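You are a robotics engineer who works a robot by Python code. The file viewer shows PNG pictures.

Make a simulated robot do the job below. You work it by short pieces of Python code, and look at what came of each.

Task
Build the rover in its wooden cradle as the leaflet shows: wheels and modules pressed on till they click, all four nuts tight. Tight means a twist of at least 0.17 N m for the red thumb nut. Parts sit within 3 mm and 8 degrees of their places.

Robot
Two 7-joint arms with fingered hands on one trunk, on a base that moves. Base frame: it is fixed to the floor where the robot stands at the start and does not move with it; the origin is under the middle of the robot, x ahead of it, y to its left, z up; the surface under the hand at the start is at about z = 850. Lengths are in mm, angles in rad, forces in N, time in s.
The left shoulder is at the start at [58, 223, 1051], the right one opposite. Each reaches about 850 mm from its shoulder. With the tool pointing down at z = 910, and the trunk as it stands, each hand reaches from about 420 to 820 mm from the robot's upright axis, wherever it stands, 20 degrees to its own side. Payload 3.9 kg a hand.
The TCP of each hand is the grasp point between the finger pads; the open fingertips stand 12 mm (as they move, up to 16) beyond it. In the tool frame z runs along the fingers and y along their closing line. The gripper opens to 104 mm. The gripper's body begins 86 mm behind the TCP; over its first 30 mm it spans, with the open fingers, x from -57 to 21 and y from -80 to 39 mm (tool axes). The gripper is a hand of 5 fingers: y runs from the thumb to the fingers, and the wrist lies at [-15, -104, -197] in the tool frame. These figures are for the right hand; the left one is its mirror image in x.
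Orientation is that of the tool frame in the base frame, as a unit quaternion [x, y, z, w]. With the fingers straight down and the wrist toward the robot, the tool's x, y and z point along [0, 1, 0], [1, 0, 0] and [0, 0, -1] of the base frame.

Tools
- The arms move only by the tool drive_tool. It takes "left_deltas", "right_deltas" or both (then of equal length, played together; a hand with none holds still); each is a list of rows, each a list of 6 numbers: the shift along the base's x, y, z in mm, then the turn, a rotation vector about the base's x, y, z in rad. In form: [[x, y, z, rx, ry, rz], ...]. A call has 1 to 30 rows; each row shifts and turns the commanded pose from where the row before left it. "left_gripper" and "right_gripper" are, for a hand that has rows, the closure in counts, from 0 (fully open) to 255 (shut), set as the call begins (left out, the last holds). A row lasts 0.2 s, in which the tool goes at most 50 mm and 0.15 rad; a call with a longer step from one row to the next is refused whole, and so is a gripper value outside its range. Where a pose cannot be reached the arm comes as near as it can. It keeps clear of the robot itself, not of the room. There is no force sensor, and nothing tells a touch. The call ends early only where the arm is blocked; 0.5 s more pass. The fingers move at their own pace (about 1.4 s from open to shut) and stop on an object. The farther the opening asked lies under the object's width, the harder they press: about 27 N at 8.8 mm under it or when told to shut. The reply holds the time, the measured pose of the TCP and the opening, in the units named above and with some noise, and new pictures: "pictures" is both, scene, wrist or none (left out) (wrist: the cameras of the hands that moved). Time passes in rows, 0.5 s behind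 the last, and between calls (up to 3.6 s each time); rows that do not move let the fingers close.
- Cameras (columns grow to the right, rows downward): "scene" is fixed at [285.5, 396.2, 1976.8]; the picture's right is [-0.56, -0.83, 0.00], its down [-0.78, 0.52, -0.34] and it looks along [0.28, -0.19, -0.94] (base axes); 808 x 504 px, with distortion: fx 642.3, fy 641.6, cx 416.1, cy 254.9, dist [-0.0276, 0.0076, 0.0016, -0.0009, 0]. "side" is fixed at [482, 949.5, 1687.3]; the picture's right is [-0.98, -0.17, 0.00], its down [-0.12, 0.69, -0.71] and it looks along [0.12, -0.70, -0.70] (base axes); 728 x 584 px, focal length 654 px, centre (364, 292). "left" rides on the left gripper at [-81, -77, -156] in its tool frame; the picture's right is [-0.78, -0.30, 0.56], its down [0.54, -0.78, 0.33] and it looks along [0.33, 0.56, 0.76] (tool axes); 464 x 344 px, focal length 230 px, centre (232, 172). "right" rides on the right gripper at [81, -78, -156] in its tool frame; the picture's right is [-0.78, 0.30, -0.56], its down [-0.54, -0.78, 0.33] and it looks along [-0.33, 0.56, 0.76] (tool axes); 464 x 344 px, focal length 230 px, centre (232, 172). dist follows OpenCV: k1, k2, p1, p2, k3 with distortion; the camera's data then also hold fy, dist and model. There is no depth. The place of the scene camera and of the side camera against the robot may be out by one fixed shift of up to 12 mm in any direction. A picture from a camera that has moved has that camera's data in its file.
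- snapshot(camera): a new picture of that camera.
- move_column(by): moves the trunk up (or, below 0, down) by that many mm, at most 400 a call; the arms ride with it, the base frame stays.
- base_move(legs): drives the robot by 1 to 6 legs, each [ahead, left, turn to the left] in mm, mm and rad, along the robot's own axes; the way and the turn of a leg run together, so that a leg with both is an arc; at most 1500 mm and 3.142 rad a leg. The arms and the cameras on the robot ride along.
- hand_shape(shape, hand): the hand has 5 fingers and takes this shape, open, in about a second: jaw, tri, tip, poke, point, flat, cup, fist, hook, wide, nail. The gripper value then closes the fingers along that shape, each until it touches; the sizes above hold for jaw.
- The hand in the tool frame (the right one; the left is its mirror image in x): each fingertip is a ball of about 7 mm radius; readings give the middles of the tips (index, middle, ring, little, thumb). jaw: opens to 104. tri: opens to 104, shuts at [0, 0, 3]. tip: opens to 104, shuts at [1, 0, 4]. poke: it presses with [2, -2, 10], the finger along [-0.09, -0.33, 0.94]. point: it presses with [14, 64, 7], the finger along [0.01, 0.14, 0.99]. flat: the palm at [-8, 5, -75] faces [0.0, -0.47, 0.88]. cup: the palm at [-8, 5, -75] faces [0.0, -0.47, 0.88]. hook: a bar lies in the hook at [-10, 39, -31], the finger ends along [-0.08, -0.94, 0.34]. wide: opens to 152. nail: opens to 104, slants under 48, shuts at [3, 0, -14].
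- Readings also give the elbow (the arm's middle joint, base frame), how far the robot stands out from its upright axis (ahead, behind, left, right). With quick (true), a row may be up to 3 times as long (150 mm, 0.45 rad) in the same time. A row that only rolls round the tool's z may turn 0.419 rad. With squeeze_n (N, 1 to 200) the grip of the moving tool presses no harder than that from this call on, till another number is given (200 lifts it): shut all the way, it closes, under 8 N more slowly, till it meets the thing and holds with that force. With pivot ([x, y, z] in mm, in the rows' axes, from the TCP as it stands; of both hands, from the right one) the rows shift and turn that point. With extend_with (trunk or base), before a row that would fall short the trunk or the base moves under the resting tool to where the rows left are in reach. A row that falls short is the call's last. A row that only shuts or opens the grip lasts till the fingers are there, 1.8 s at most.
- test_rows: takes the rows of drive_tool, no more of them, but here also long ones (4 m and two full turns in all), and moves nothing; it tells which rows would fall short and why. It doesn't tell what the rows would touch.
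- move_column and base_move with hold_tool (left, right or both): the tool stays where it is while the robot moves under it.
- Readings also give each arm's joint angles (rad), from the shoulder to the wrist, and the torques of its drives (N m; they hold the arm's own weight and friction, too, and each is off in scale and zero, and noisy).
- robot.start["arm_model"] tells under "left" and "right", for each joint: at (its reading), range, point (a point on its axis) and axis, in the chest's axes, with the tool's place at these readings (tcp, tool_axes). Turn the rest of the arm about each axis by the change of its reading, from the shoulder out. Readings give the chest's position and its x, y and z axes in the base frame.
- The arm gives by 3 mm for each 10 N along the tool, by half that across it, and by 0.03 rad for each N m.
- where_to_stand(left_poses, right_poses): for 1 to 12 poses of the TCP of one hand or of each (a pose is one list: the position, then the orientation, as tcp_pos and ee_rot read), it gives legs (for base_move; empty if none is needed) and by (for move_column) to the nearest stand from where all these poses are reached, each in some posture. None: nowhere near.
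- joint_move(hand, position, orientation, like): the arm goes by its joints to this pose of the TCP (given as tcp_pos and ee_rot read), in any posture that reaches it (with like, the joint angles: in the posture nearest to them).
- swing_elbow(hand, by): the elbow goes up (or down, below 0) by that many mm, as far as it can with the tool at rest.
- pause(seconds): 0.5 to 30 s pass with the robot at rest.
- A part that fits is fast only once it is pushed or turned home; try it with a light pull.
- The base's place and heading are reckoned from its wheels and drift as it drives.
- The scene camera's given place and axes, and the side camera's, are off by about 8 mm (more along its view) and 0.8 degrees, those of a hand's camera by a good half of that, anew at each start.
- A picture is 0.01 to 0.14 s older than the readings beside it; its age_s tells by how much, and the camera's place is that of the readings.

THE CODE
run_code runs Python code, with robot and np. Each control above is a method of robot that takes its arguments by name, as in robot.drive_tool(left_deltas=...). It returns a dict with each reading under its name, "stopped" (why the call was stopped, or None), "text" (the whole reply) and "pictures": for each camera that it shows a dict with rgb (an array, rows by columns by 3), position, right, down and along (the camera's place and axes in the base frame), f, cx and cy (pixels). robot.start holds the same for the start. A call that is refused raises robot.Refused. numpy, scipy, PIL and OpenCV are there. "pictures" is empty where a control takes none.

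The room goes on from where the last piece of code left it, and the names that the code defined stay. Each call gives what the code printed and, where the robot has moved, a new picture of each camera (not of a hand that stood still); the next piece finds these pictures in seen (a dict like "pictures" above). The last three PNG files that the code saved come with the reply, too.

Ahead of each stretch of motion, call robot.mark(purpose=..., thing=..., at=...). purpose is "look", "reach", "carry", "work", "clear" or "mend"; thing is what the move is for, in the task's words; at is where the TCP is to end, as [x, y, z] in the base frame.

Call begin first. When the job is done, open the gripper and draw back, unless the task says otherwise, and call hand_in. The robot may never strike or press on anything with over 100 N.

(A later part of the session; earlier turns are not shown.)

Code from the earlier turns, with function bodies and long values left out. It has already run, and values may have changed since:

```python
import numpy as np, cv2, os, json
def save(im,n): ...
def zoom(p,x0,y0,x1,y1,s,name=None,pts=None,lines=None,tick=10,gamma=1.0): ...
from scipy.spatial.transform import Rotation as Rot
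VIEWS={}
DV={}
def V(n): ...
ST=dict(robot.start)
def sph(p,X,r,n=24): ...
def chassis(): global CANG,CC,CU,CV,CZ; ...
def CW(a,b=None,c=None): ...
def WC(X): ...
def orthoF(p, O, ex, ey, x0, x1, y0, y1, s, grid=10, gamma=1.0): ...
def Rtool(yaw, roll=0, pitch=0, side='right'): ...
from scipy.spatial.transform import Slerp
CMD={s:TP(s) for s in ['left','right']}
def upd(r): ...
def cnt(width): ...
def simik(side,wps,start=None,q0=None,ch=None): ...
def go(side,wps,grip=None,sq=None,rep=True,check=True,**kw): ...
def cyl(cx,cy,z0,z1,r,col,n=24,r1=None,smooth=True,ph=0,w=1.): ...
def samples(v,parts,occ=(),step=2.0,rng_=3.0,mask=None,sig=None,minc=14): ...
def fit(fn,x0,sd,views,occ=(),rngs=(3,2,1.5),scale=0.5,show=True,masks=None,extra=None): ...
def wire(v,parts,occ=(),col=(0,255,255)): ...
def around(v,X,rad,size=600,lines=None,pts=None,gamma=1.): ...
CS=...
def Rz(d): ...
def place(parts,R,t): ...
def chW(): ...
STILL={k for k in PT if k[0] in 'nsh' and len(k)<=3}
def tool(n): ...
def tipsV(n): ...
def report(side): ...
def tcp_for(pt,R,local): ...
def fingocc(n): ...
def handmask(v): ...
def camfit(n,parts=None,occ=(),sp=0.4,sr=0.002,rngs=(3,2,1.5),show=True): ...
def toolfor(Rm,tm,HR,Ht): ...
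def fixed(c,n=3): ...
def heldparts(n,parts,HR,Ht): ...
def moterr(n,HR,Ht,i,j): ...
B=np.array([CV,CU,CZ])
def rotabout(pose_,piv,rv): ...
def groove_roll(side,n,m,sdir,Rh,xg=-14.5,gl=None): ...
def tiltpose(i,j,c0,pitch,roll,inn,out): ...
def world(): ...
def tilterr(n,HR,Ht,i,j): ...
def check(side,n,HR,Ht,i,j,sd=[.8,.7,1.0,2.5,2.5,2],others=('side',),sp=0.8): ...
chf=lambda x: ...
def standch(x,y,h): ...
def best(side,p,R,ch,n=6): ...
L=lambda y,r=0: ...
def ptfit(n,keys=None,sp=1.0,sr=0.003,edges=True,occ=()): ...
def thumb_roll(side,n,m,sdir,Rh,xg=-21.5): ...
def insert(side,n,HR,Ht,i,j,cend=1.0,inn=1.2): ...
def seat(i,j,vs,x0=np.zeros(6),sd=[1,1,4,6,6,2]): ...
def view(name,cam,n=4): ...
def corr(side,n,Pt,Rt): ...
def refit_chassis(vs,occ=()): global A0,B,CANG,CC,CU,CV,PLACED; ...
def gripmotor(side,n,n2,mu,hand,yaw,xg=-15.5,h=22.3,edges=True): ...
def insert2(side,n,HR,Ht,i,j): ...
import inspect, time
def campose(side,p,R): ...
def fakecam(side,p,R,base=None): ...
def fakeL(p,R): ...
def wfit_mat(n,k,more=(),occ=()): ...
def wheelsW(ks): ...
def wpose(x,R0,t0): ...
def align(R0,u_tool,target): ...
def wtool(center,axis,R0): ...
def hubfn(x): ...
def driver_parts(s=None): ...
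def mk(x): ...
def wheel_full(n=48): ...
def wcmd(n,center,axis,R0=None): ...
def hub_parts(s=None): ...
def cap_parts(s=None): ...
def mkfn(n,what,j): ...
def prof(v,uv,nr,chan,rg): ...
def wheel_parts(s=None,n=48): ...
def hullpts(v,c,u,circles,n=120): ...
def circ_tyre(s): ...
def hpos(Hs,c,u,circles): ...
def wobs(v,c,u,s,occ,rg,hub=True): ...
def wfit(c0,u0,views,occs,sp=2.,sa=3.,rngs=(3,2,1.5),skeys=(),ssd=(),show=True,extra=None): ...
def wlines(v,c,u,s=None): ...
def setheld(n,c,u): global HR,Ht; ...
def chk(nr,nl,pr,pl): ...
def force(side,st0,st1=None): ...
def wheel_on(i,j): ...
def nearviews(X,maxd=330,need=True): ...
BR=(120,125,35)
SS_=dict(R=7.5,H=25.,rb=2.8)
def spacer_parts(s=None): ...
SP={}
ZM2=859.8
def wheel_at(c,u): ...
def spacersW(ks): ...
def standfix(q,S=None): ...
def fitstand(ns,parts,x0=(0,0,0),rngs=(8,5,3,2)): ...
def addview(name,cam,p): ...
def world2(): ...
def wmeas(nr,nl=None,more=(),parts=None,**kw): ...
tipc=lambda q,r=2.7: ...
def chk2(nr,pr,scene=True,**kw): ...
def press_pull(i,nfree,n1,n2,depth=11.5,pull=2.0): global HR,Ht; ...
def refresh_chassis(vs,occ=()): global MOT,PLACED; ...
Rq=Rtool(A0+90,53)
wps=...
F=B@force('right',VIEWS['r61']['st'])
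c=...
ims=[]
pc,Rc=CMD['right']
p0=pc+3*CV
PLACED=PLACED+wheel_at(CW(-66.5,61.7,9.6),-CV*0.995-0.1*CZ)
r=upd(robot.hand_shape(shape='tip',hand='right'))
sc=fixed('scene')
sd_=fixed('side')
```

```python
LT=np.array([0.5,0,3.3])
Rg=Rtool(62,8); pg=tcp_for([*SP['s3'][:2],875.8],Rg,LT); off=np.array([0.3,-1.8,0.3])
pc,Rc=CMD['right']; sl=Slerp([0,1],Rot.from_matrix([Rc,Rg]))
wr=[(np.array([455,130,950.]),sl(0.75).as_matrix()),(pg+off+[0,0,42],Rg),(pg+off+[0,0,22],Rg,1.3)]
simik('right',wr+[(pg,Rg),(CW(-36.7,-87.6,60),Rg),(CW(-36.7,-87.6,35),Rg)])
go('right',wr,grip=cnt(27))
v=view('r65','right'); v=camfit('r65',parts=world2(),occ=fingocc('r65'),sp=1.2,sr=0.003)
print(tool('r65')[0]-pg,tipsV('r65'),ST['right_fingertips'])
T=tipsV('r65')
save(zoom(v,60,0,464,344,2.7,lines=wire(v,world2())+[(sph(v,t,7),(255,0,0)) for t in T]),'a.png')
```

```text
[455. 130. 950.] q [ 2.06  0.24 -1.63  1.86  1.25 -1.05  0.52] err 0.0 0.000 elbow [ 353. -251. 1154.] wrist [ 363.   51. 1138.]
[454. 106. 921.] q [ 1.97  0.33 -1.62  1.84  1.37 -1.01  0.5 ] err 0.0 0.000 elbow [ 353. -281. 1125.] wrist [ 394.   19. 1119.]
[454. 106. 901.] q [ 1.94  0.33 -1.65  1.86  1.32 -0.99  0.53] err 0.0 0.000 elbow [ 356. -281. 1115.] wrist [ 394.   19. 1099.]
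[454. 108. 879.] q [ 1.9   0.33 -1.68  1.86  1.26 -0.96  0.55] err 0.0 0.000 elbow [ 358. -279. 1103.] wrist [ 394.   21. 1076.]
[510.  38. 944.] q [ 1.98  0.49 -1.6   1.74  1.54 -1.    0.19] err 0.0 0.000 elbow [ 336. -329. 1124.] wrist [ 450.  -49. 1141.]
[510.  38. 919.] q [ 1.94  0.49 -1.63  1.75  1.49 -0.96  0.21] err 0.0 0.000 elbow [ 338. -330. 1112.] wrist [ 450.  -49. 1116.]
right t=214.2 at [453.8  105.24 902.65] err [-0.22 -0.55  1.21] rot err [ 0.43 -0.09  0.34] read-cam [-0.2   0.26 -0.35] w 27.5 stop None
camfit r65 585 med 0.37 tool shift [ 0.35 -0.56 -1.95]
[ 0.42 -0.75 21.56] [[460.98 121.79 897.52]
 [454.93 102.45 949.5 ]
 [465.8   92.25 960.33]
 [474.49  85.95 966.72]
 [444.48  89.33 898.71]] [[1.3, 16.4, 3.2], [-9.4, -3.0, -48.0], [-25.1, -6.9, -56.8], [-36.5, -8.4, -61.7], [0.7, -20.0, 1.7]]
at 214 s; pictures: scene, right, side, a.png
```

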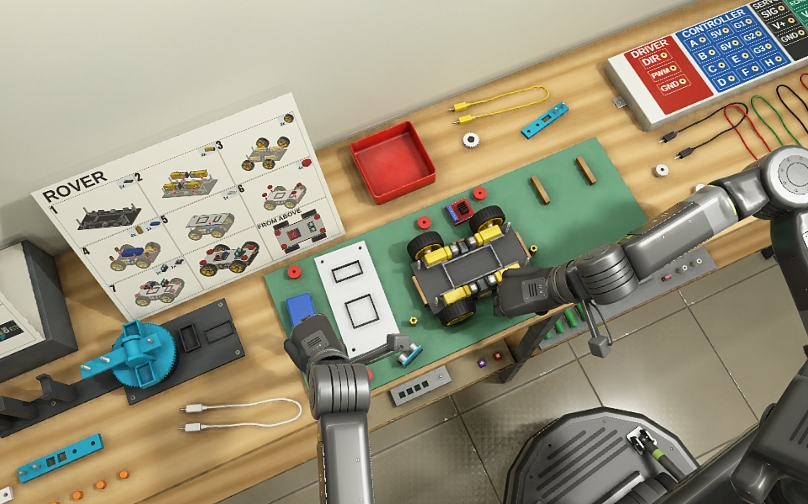

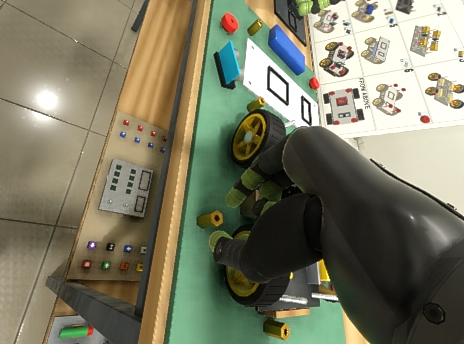

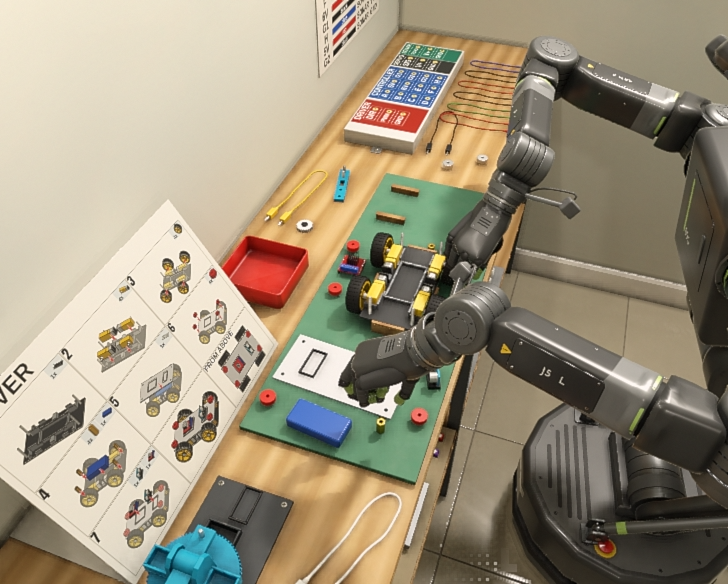

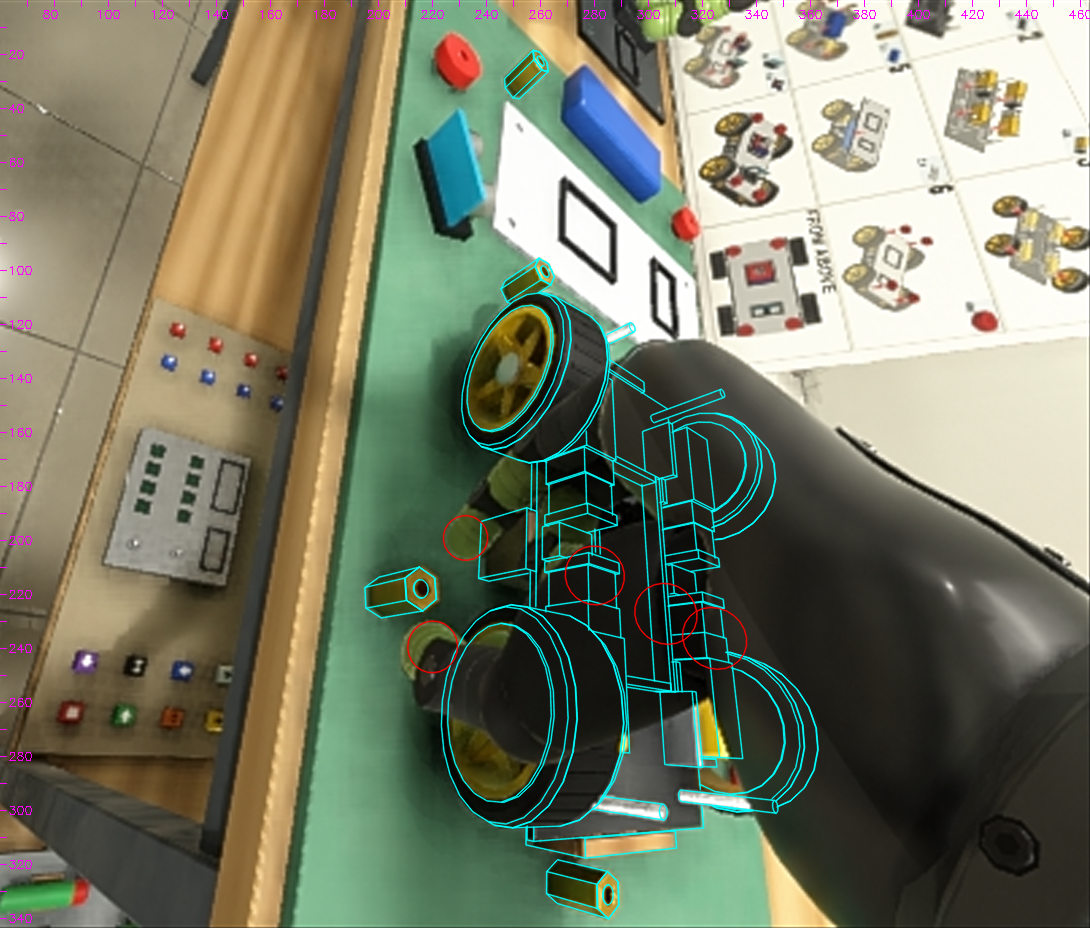

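```python
LT=np.array([1,-1.0,2.8]); pg=tcp_for([*SP['s3'][:2],875.8],Rg,LT)
p1,R1=corr('right','r65',pg,Rg)
go('right',[(p1,R1,3)])
go('right',[(p1,R1,2)],grip=255,sq=9)
STILL-={'s3'}
def spacer_pose(k): return Rz(SP[k][3]),np.r_[SP[k][:2],ZM2]
def tipocc(n):
    T=tipsV(n); p,R=tool(n); Rf=R@Rot.from_euler('x',35,degrees=True).as_matrix()
    return [cyl(0,0,-40,6,7.2,(120,150,60),12,w=0).tf(Rf,T[0]),cyl(0,0,-40,6,8.3,(110,135,60),12,w=0).tf(R,T[4])]
v=view('r66','right'); DV['r66']=DV['r65'].copy(); v=camfit('r66',parts=world2(),occ=tipocc('r66')+spacersW(['s3']),sp=1.2,sr=0.003)
R0,t0=spacer_pose('s3'); fn=lambda x:place(spacer_parts(),Rot.from_rotvec(np.radians(x[3:])).as_matrix()@R0,t0+x[:3])
x=fit(fn,np.zeros(6),[1.5,1.5,0.2,2,2,8],[v],occ=tipocc('r66'))
print(tool('r66')[0]-pg,tipsV('r66')[[0,4]]-t0,ST['right_fingertips'])
save(np.hstack([around(v,t0+[0,0,12],28,700,lines=wire(v,fn(x)),gamma=.7),around(v,t0+[0,0,12],28,700,gamma=.7)]),'a.png')
```

```text
right t=215.4 at [454.43 106.86 878.77] err [-0.13 -0.3  -0.68] rot err [0.51 0.05 0.25] read-cam [-0.43 -1.06  1.13] w 28.0 stop None
right t=217.2 at [454.77 107.9  878.9 ] err [ 0.21  0.74 -0.55] rot err [0.46 0.08 0.23] read-cam [-1.87 -2.2   1.3 ] w 9.2 stop None
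camfit r66 481 med 0.36 tool shift [ 0.52 -1.04 -0.53]
fit [ 2.1  -0.16  0.03  0.24  1.61 -0.48] sd [0.62 0.76 0.2  1.79 1.47 7.57] [(18, 0.19)]
[ 0.59  0.81 -0.34] [[  5.79  10.38  14.15]
 [ -3.93 -10.04  16.34]] [[1.1, 9.9, 4.3], [-9.0, -3.3, -53.7], [-24.5, -7.3, -59.9], [-35.5, -7.9, -64.7], [-0.2, -12.7, 2.3]]
at 217 s; pictures: scene, right, side, a.png
```

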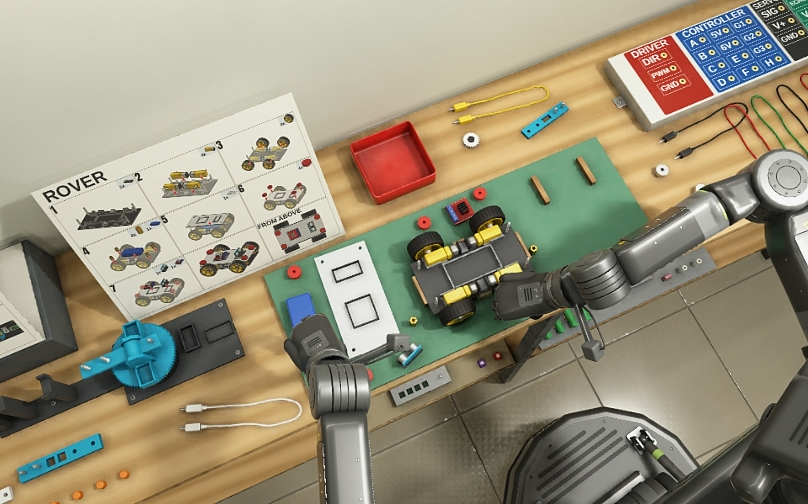

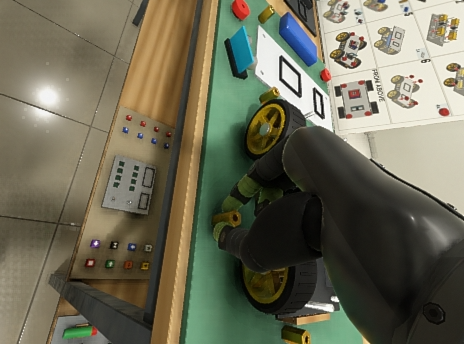

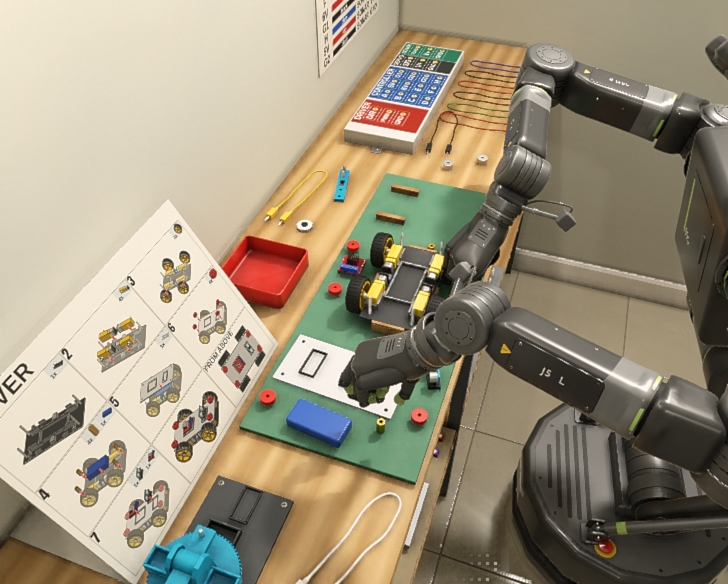

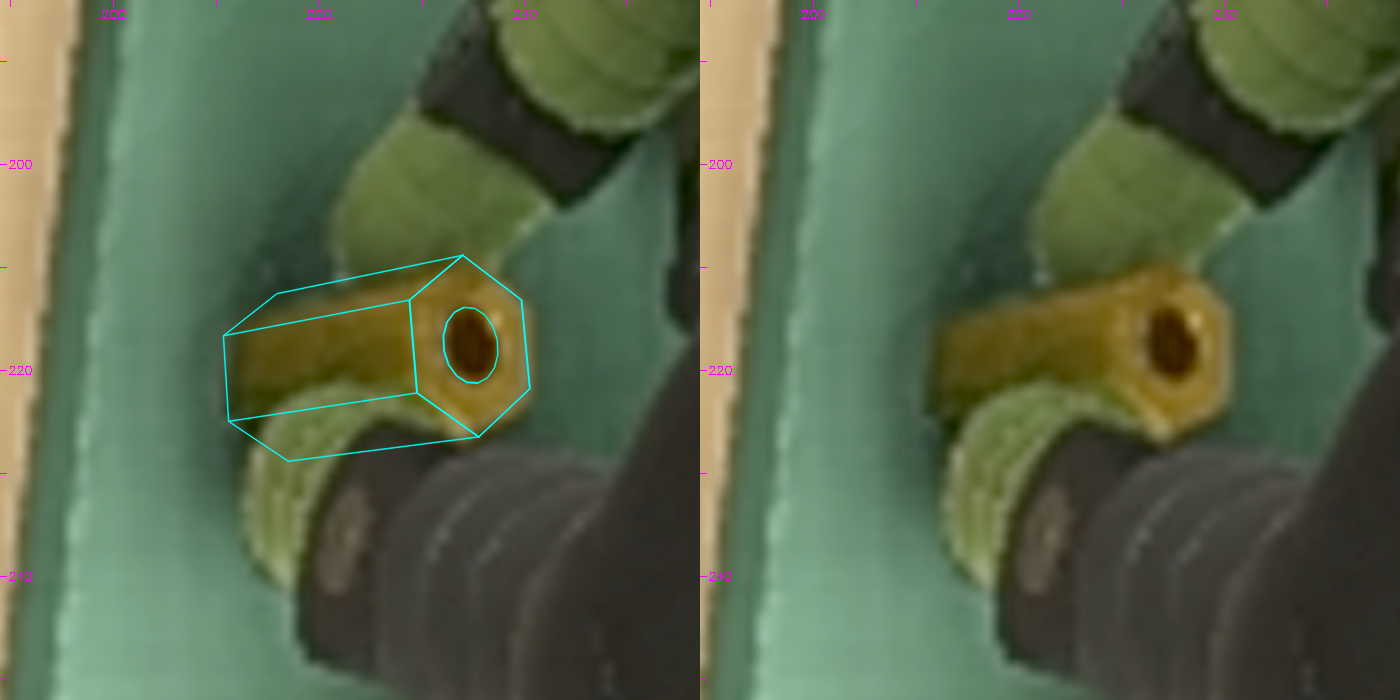

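```python
src=inspect.getsource(samples).replace('def samples(','def samplesG(').replace("g=((pr[:,8:]-pr[:,:-8])*dc[:,None,:]).sum(-1)","g=np.linalg.norm(pr[:,8:]-pr[:,:-8],axis=-1)").replace('good&=mag>25;','')
exec(src)
srcf=inspect.getsource(fit).replace('def fit(','def fitG(').replace('samples(v,parts,occ,rng_=rg,','samplesG(v,parts,occ,step=1.0,minc=8,rng_=rg,'); exec(srcf)
def nomask(v): return np.zeros(v['rgb'].shape[:2],np.uint8)
def thumbmask(n):
    v=V(n); m=nomask(v); T=tipsV(n); p,R=tool(n)
    for s_ in np.linspace(0,1,8): cv2.fillPoly(m,[sph(v,T[4]+R@np.array([0,-8*s_,-40*s_]),8.0+3*s_).round().astype(np.int32)],1)
    return m
def spacer_sil(s=None):
    s=s or SS_; return [cyl(0,0,0,s['H'],s['R'],BR,6,smooth=True),cyl(0,0,s['H'],s['H']+.02,2.65,(70,35,5),16,w=1.5)]
SS_['R']=6.8
fn=lambda x:place(spacer_sil(),Rot.from_rotvec(np.radians(x[3:])).as_matrix()@R0,t0+x[:3])
x=fitG(fn,np.zeros(6)+[1.5,0,0,0,0,0],[2,2,0.2,3,3,8],[v],masks=[thumbmask('r66')],rngs=(2,1.5,1.2))
p,R=tool('r66'); HR=R.T@Rot.from_rotvec(np.radians(x[3:])).as_matrix()@R0; Ht=R.T@(t0+x[:3]-p); print(HR[:,2],Ht)
im0=around(v,t0+[0,0,12],28,600,lines=wire(v,fn(x)),gamma=.7)
def scmd(side,n,foot,R0=None):
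    R=align(tool(n)[1] if R0 is None else R0,HR[:,2],CZ); return corr(side,n,np.array(foot)-R@Ht,R)
SA,SB,SH=36.75,87.65,39.0
ph,Rh=scmd('right','r66',CW(-SA,-SB,SH+3.5)); pc,Rc=CMD['right']
robot.mark(purpose='carry',thing='brass spacer',at=(ph-[0,0,24]).round().tolist())
wps=[(pc+[0,0,10],Rc,1.3),(pc+[0,0,62],Rc),(np.r_[0.7*pc[:2]+0.3*ph[:2],ph[2]+12],Rh),(ph+[0,0,9],Rh),(ph,Rh,1.5)]
go('right',wps)
def smeas(side,n,prev=None,sd=None,more=(),parts=None,stud=None):
    global HR,Ht
    view(n,side,n=6)
    if prev: DV[n]=DV[prev].copy()
    v=camfit(n,parts=parts or world(),occ=tipocc(n)+heldparts(n,spacer_parts(),HR,Ht),sp=1.2 if side=='right' else 2,sr=0.003); p,R=tool(n); Rw=R@HR; mid=p+R@Ht+16*Rw[:,2]
    def T(x): D=Rot.from_rotvec(np.radians(x[3:])).as_matrix(); return D@Rw,mid+x[:3]-16*(D@Rw)[:,2]
    fn=lambda x:place(spacer_sil(),*T(x))
    x=fitG(fn,np.zeros(6),sd or [1,1,0.3,3,3,5],[v]+list(more),masks=[thumbmask(n)]+[None]*len(more),rngs=(2,1.5,1.2))
    Rm,tm=T(x); HR=R.T@Rm; Ht=R.T@(tm-p); print('foot',WC(tm),'tilt',np.degrees(B@Rm[:,2])[:2],'in hand',Ht,HR[:,2],'tool-cmd',B@(p-CMD[side][0]))
    ln=wire(v,fn(x))+wire(v,world(),fn(x)+tipocc(n),col=(255,0,255))
    save(np.hstack([around(v,tm+[0,0,4],30,700,lines=ln,gamma=.7),around(v,tm+[0,0,4],30,700,gamma=.7)]),'a.png'); return tm,Rm,v
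tm,Rm,v=smeas('right','r67','r66')
save(im0,'b.png')
```

```text
fit [ 2.39 -0.46  0.01 -1.04  1.05 -6.61] sd [0.51 0.42 0.2  1.24 1.28 4.93] [(72, 0.18)]
[-0.14  0.02 -0.99] [ 0.94 -1.24 18.6 ]
right t=219.3 at [507.87  38.83 946.  ] err [-0.38  1.51 -0.31] rot err [0.24 0.1  0.26] read-cam [ 0.33 -0.63 -0.6 ] w 9.6 stop None
camfit r67 933 med 0.37 tool shift [ 1.59 -1.87 -0.53]
fit [ 0.04 -0.13  0.03 -1.62  0.23 -5.95] sd [0.3  0.18 0.29 1.16 1.07 3.33] [(72, 0.22)]
foot [-36.07 -88.18  42.79] tilt [0.08 2.07] in hand [ 0.72 -1.77 18.59] [-0.14  0.05 -0.99] tool-cmd [ 1.03  2.13 -0.84]
at 219 s; pictures: scene, right, side, a.png, b.png
```

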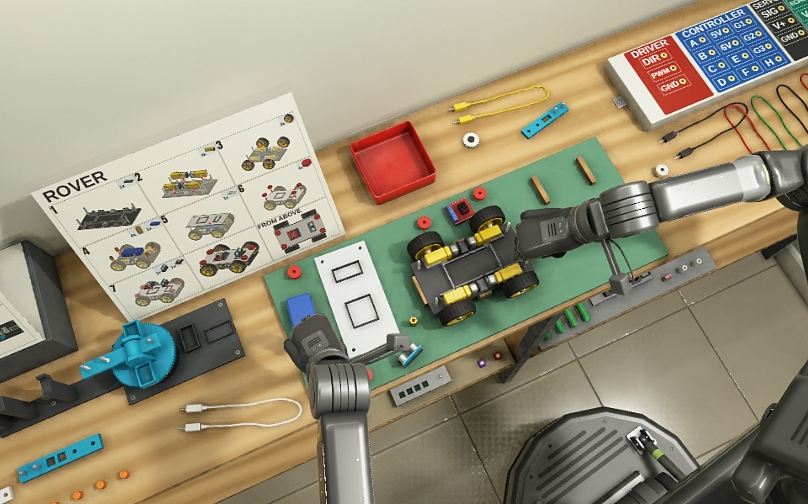

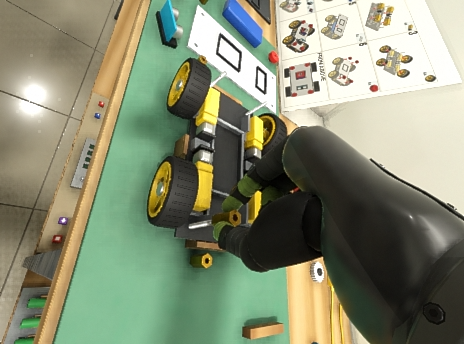

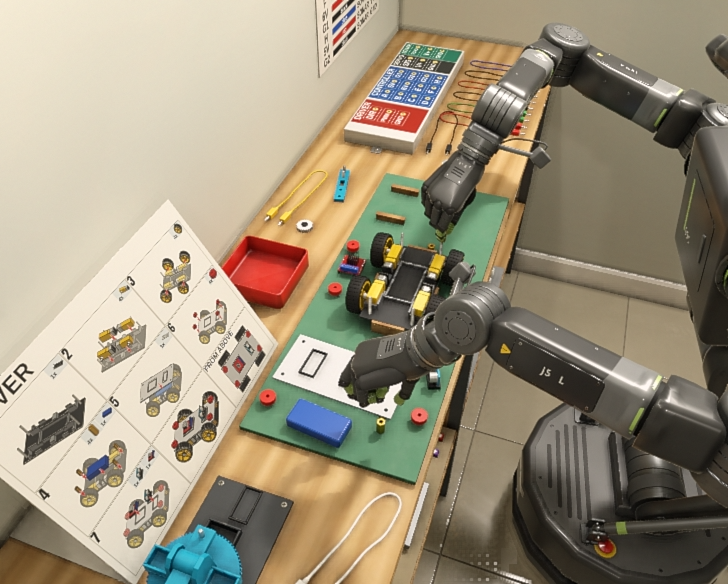

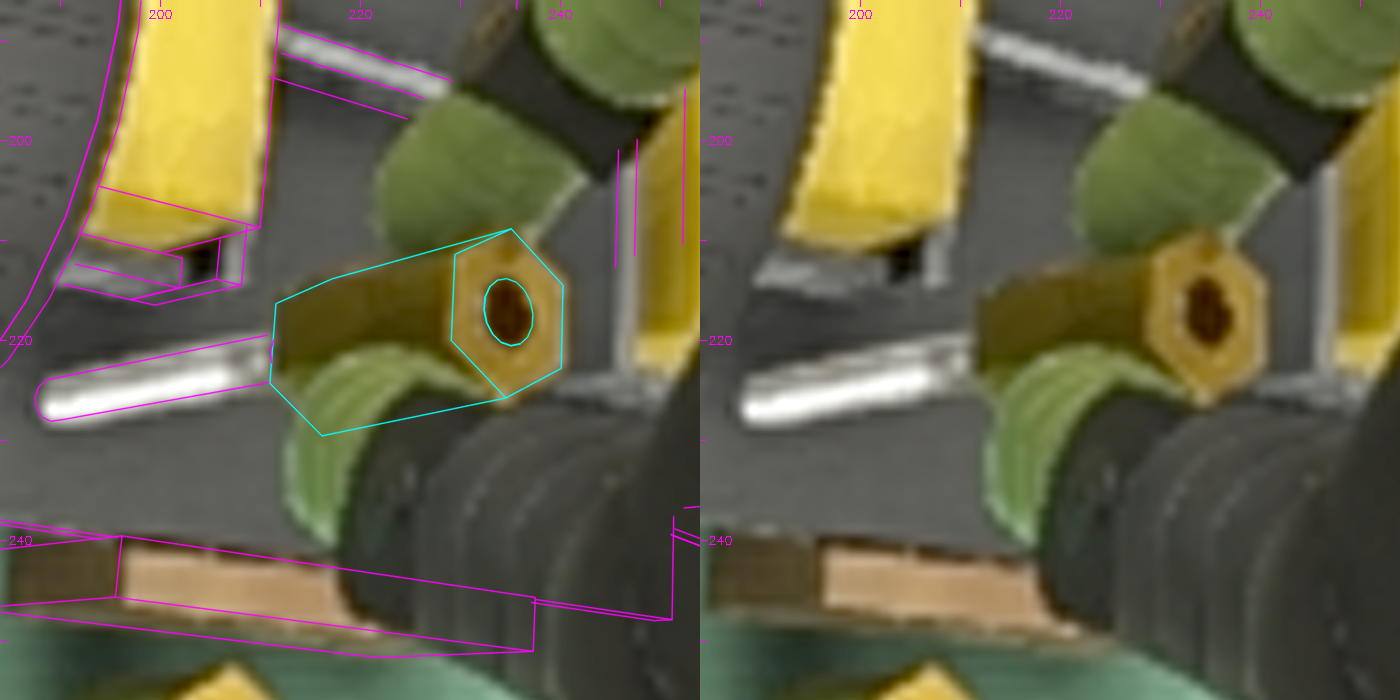

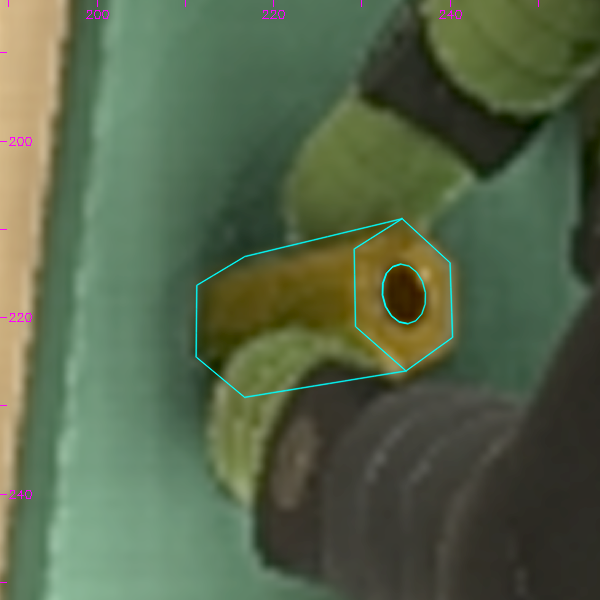

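```python
sd_=fixed('side')
save(around(sd_,tm,25,600,lines=wire(sd_,place(spacer_sil(),Rm,tm))+wire(sd_,chW(),col=(255,0,255)),gamma=.7),'b.png')
tgt=np.array([-SA,-SB-0.3])
wps=[(*scmd('right','r67',CW(*tgt,41)),1),(*scmd('right','r67',CW(*tgt,33)),3)]
go('right',wps,ease=False)
tm,Rm,v=smeas('right','r68','r67',sd=[1,1,2,3,3,5]); print(B@force('right',VIEWS['r67']['st']))
```

```text
right t=220.3 at [507.55  37.96 936.54] err [ 0.07  0.96 -0.03] rot err [ 0.06 -0.05  0.22] read-cam [-2.05  0.34  2.56] w 9.6 stop None
camfit r68 912 med 0.39 tool shift [ 1.1  -0.7  -0.12]
fit [-0.09  0.13  0.34 -0.22 -3.58 -1.94] sd [0.82 0.24 0.92 1.09 1.13 3.12] [(73, 0.21)]
foot [-35.93 -87.18  34.07] tilt [-3.77 -0.2 ] in hand [-0.1  -1.29 18.35] [-0.08  0.03 -1.  ] tool-cmd [ 0.9   2.74 -0.16]
[ 0.51  1.16 -0.84]
at 220 s; pictures: scene, right, side, b.png, a.png
```

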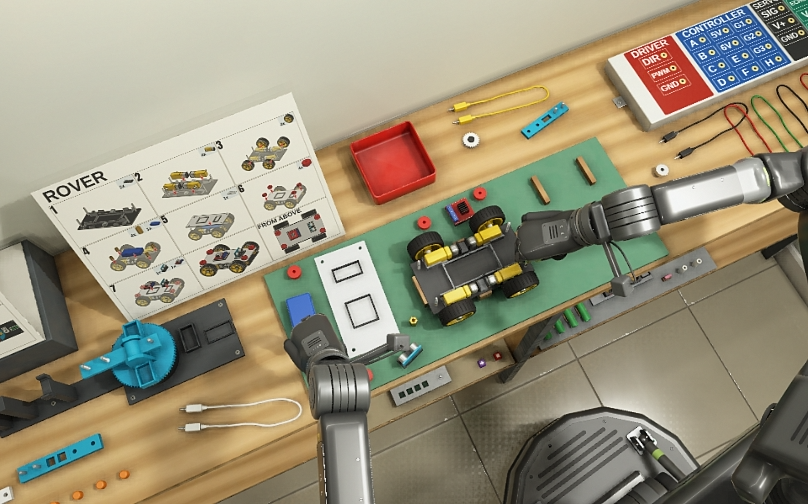

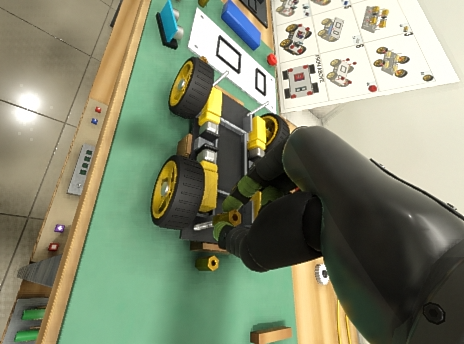

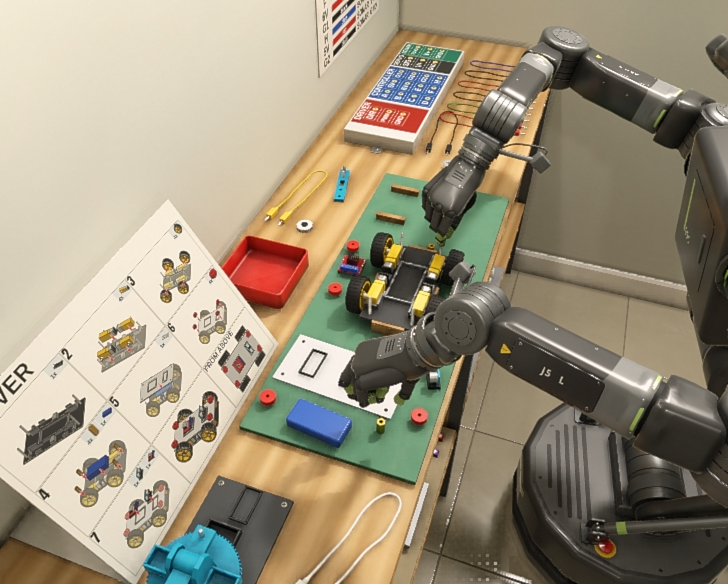

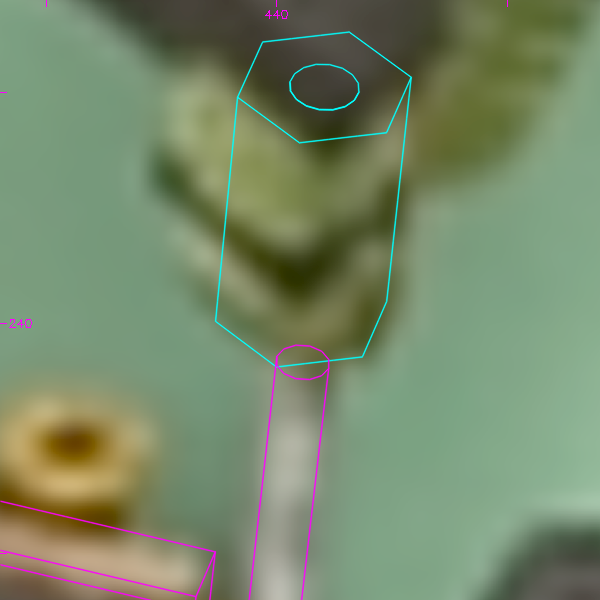

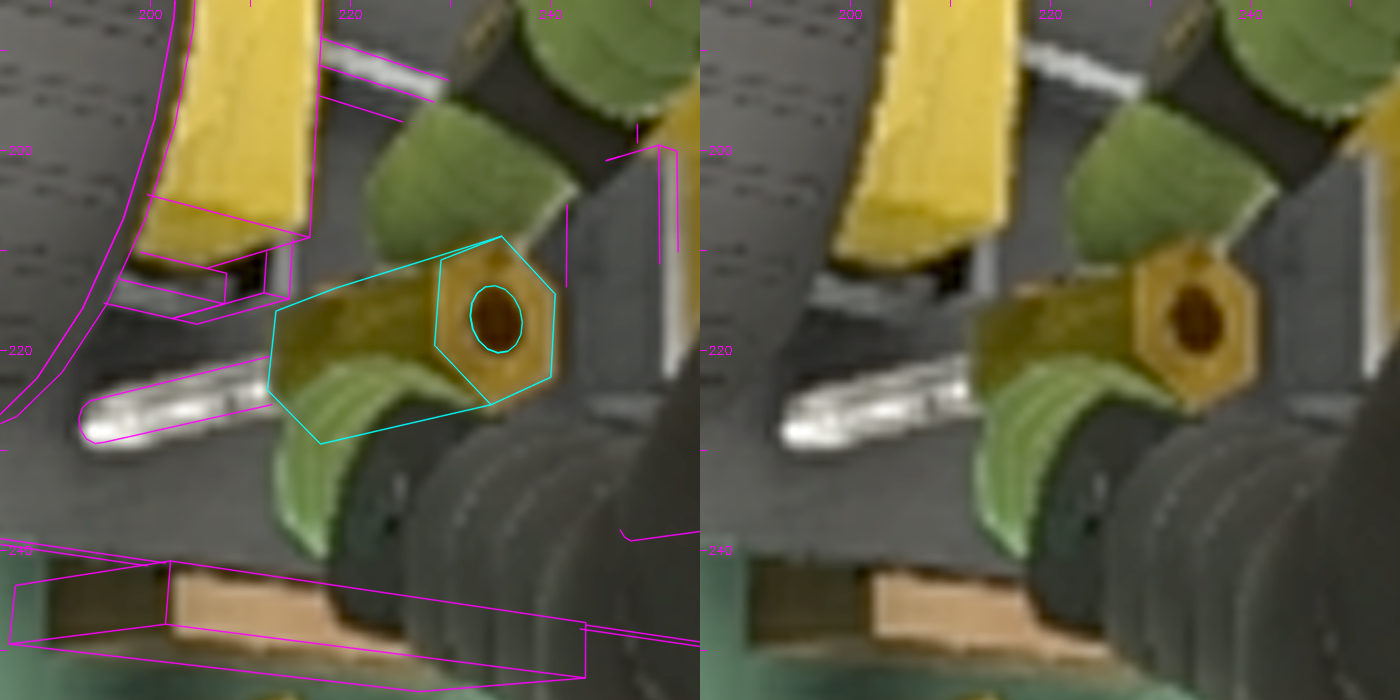

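```python
pc,Rc=CMD['right']
go('right',[(pc+0.6*CV-[0,0,4],Rc,1),(pc+0.7*CV-[0,0,15.5],Rc,3)],ease=False)
print(B@force('right',VIEWS['r67']['st']))
tm,Rm,v=smeas('right','r69','r68',sd=[1,1,2,3,3,5])
```

```text
right t=221.6 at [509.05  39.44 922.33] err [0.88 2.55 1.25] rot err [-0.03 -0.01  0.26] read-cam [-1.35 -1.24 -1.53] w 9.6 stop None
[-0.04  0.23  0.25]
camfit r69 868 med 0.38 tool shift [ 0.89 -1.89 -1.44]
fit [-0.36  0.1   0.13  0.91  0.93  1.78] sd [0.82 0.24 0.93 0.99 1.15 3.14] [(73, 0.27)]
foot [-35.41 -86.46  18.65] tilt [-2.62 -0.88] in hand [ 0.6  -1.23 18.14] [-0.1   0.02 -0.99] tool-cmd [ 1.41  3.24 -0.2 ]
at 222 s; pictures: scene, right, side, a.png
```

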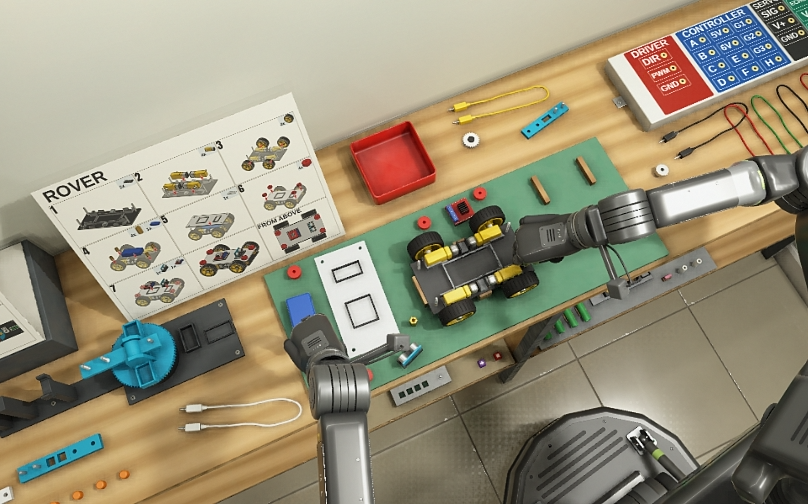

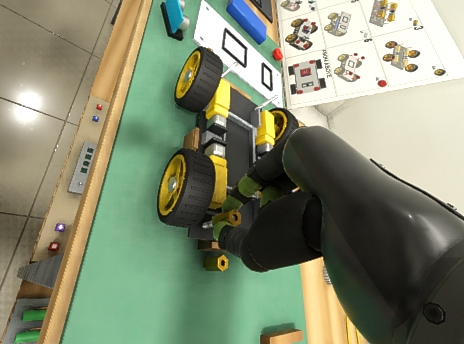

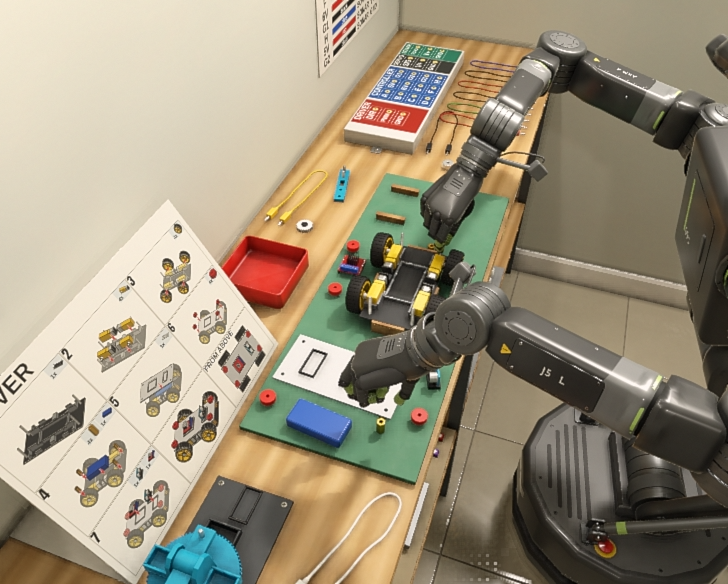

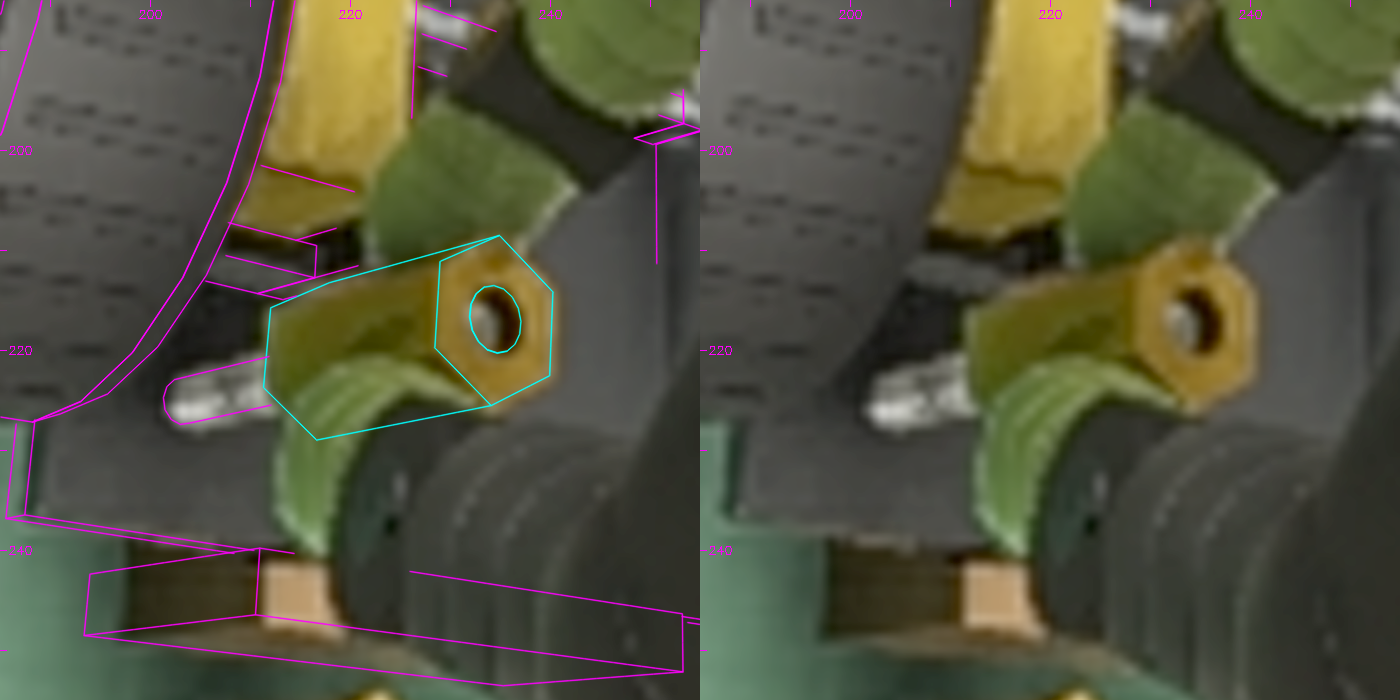

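```python
pc,Rc=CMD['right']
robot.mark(purpose='clear',thing='brass spacer',at=(pc+[0,0,24]).round().tolist())
go('right',[(pc,Rc,2),(pc+[0,0,22],Rc,1.3)],grip=cnt(27),ease=False,rep=False)
def spacer_on(i,j,yaw): return place(spacer_parts(),Rz(yaw),CW(i*SA,j*SB,0))
Rg=Rtool(-10,0); pg=tcp_for([*SP['s4'][:2],875.8],Rg,LT); off=VIEWS['r68']['cmd'][0]-tool('r68')[0]
robot.mark(purpose='reach',thing='brass spacer',at=pg.round().tolist())
pc,Rc=CMD['right']; sl=Slerp([0,1],Rot.from_matrix([Rc,Rg]))
wr=[(np.r_[pg[:2]+off[:2]+[0,-2],938],sl(0.75).as_matrix()),(pg+off+[0,-1,36],Rg),(pg+off+[0,0,20],Rg,1.2)]
simik('right',wr+[(pg,Rg),(CW(36.7,-87.6,60),Rtool(-30,0))])
go('right',wr)
v=view('r70','right'); v=camfit('r70',parts=world2(),occ=tipocc('r70')+spacer_on(-1,-1,0),sp=1.2,sr=0.003)
print(tool('r70')[0]-pg,tipsV('r70'),ST['right_fingertips'])
fn=lambda x:place(spacer_parts(),Rz(x[3]),CW(-SA,-SB,0)+x[:3]@B)
x=fit(fn,[0,0,0,-28+60],[1,1,2,10],[v]); SPON={(-1,-1):fn([0,0,0,x[3]])}
save(zoom(v,60,0,464,344,2.7,lines=wire(v,world2()+fn(x))),'a.png')
```

```text
[529.  -2. 938.] q [ 2.02  0.45 -1.66  1.82  1.17 -1.35  1.3 ] err 0.0 0.000 elbow [ 338. -318. 1136.] wrist [ 421.  -26. 1132.]
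[529.  -1. 915.] q [ 1.99  0.36 -1.69  1.77  1.15 -1.5   1.61] err 0.0 0.000 elbow [ 349. -291. 1131.] wrist [ 423.    2. 1112.]
[529.   0. 899.] q [ 1.97  0.36 -1.71  1.78  1.12 -1.49  1.63] err 0.1 0.000 elbow [ 351. -290. 1123.] wrist [ 423.    3. 1096.]
[530.   3. 879.] q [ 1.94  0.35 -1.74  1.77  1.09 -1.47  1.66] err 0.0 0.000 elbow [ 354. -287. 1113.] wrist [ 424.    6. 1076.]
[583.  25. 944.] q [ 2.01  0.12 -1.68  1.35  1.22 -1.66  1.71] err 0.0 0.000 elbow [ 361. -212. 1140.] wrist [ 485.   65. 1141.]
right t=227.1 at [528.09   1.35 899.66] err [-0.42  1.15  0.91] rot err [-0.08 -0.38 -0.  ] read-cam [-1.19  0.35  0.94] w 26.7 stop None
camfit r70 1669 med 0.43 tool shift [-0.68 -1.48 -1.44]
[-2.18 -0.53 19.62] [[547.99  -1.89 894.45]
 [521.81  -5.91 944.59]
 [516.5  -20.52 953.17]
 [513.68 -32.52 959.66]
 [506.83   6.01 894.29]] [[-0.6, 20.7, 3.9], [-9.0, -4.1, -46.4], [-24.3, -6.8, -55.0], [-36.6, -7.5, -61.5], [0.2, -21.2, 3.8]]
fit [-0.    0.49  0.13 12.87] sd [0.46 0.42 1.32 2.96] [(90, 0.33)]
at 227 s; pictures: scene, right, side, a.png
```

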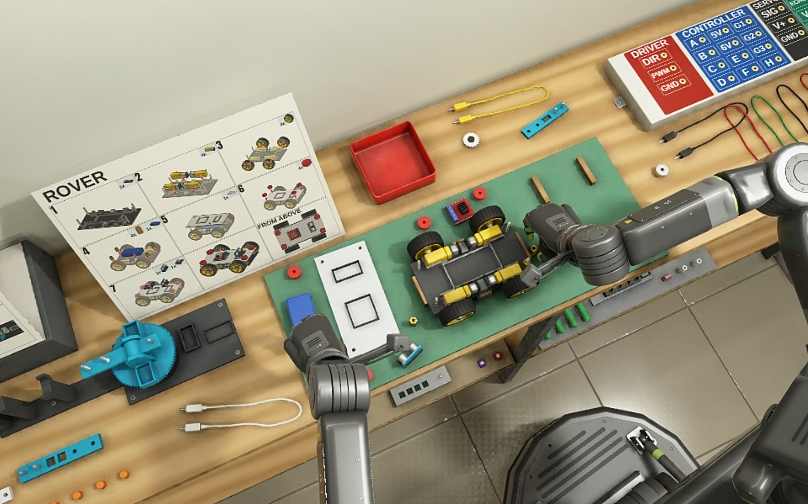

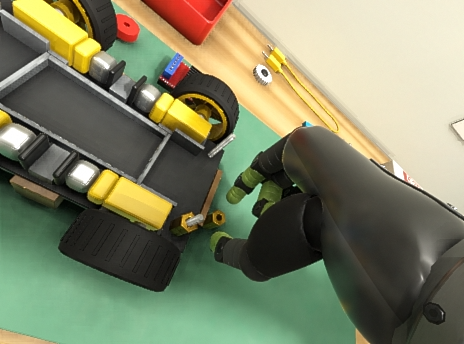

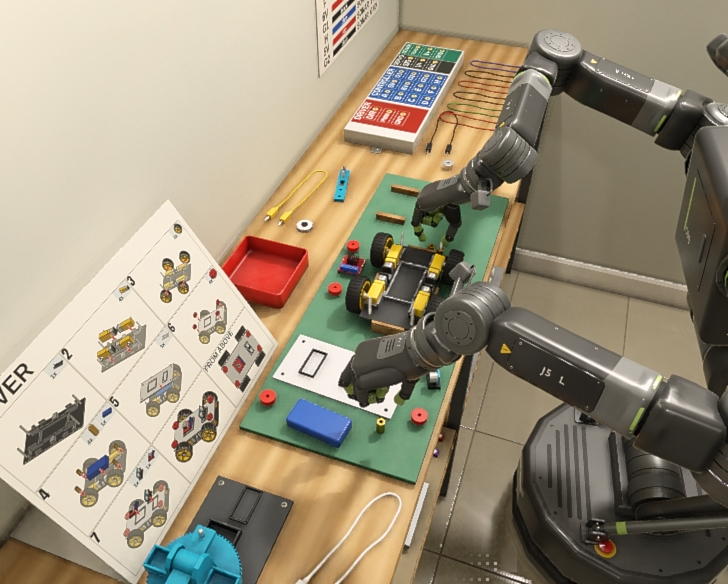

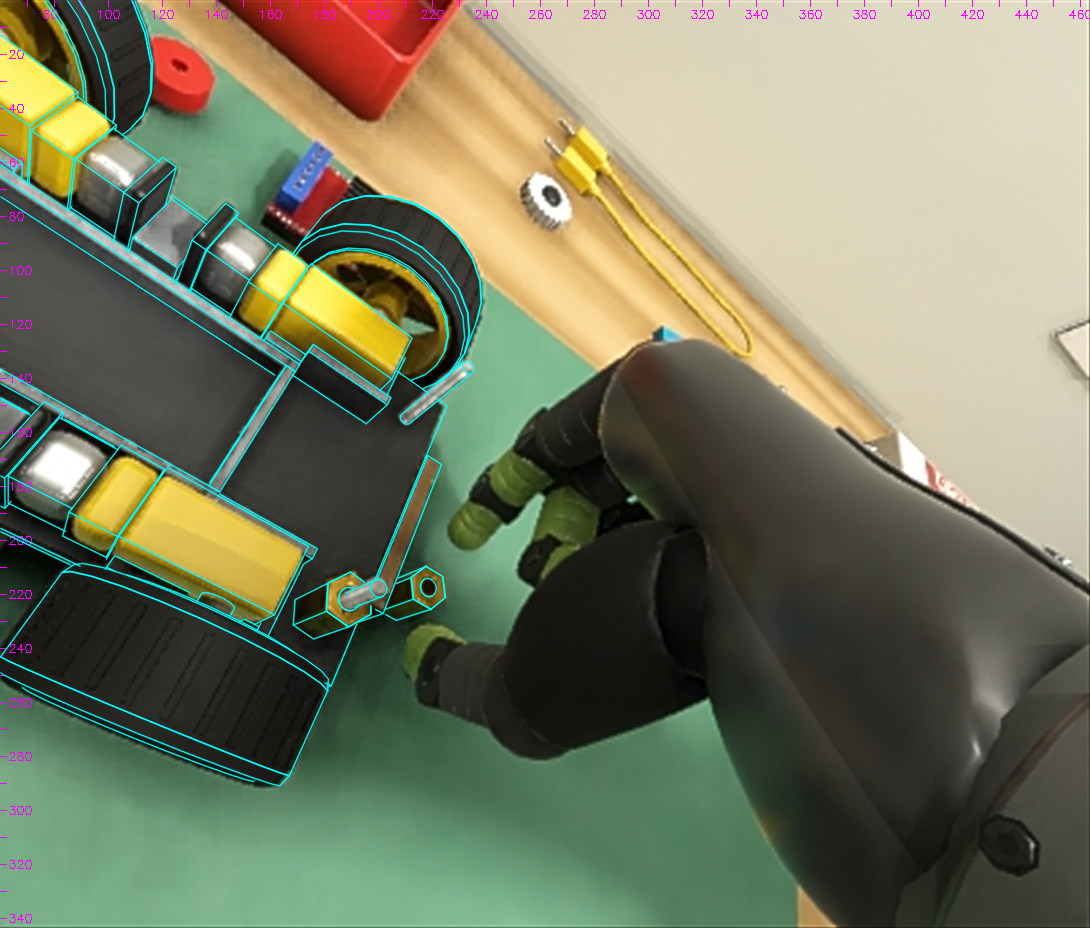

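```python
PLACED=PLACED+SPON[(-1,-1)]
LT=np.array([0.2,-0.7,3.2]); pg=tcp_for([*SP['s4'][:2],875.8],Rg,LT)
def spacer_pick(side,k,nh,ng,pg,Rg):
    global HR,Ht
    p1,R1=corr(side,nh,pg,Rg)
    go(side,[(p1,R1,3)],rep=False)
    v=view(ng+'a',side); DV[ng+'a']=DV[nh].copy()
    go(side,[(p1,R1,2)],grip=255,sq=9)
    v=view(ng,side,n=6); DV[ng]=DV[nh].copy()
    sp=1.2 if side=='right' else 2.
    camfit(ng+'a',parts=world2(),occ=tipocc(ng+'a'),sp=sp,sr=0.003); STILL.discard(k)
    v=camfit(ng,parts=world2(),occ=tipocc(ng)+spacersW([k]),sp=sp,sr=0.003)
    R0,t0=spacer_pose(k); fn=lambda x:place(spacer_sil(),Rot.from_rotvec(np.radians(x[3:])).as_matrix()@R0,t0+x[:3])
    fitG(fn,np.zeros(6),[2,2,0.01,.01,.01,5],[V(ng+'a')],masks=[thumbmask(ng+'a')],rngs=(2,1.5,1.2))
    x=fitG(fn,np.zeros(6),[2,2,0.2,3,3,8],[v],masks=[thumbmask(ng)],rngs=(2.5,2,1.5,1.2))
    p,R=tool(ng); HR=R.T@Rot.from_rotvec(np.radians(x[3:])).as_matrix()@R0; Ht=R.T@(t0+x[:3]-p); print('in hand',HR[:,2],Ht,'tool-pg',p-pg,np.array(ST[side+'_fingertips'])[[0,4]])
    save(np.hstack([around(V(ng+'a'),t0+[0,0,12],28,600,lines=wire(V(ng+'a'),fn(np.zeros(6))),gamma=.7),around(v,t0+[0,0,12],28,600,lines=wire(v,fn(x)),gamma=.7)]),'b.png')
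    assert 6<ST[side+'_width']<14
spacer_pick('right','s4','r70','r71',pg,Rg)
ph,Rh=scmd('right','r71',CW(SA,-SB,SH+3.5),Rtool(-30,0)); pc,Rc=CMD['right']
robot.mark(purpose='carry',thing='brass spacer',at=(ph-[0,0,22]).round().tolist())
wps=[(pc+[0,0,10],Rc,1.3),(np.r_[0.9*pc[:2]+0.1*ph[:2],pc[2]+52],Rc),(np.r_[0.45*pc[:2]+0.55*ph[:2],ph[2]+9],Rh),(ph+[0,0,7],Rh),(ph,Rh,1.5)]
go('right',wps)
tm,Rm,v=smeas('right','r72','r71')
```

```text
right t=230.5 at [531.9    2.24 880.71] err [1.37 0.67 1.18] rot err [ 0.01 -0.38  0.29] read-cam [-2.4  -0.14 -1.81] w 10.8 stop None
camfit r71a 1884 med 0.47 tool shift [-0.8  -1.37 -2.75]
camfit r71 1792 med 0.49 tool shift [-0.71 -1.39 -2.88]
fit [ 0.36 -0.08  0.   -0.    0.    3.2 ] sd [0.11 0.13 0.01 0.01 0.01 3.01] [(116, 0.19)]
fit [ 0.2   0.17 -0.01 -0.74 -3.58 -4.23] sd [0.44 0.47 0.2  1.24 1.38 4.91] [(62, 0.36)]
in hand [ 0.01 -0.06 -1.  ] [ 0.4  -2.36 18.04] tool-pg [ 1.76 -0.39 -1.17] [[  0.9   9.9   3.8]
 [ -0.2 -13.3   2.3]]
right t=233.4 at [585.32  22.86 946.48] err [0.91 1.31 0.27] rot err [-0.09 -0.32  0.24] read-cam [-1.52 -1.06  0.12] w 10.4 stop None
camfit r72 1686 med 0.4 tool shift [-1.07 -1.56 -0.63]
fit [-0.13 -0.31  0.   -3.89 -0.42  0.7 ] sd [0.24 0.31 0.29 1.31 1.26 3.92] [(47, 0.17)]
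foot [ 35.82 -88.69  43.91] tilt [-0.43  4.18] in hand [-0.81 -1.66 17.95] [ 0.07 -0.1  -0.99] tool-cmd [-0.33  2.22 -0.36]
at 233 s; pictures: scene, right, side, b.png, a.png
```

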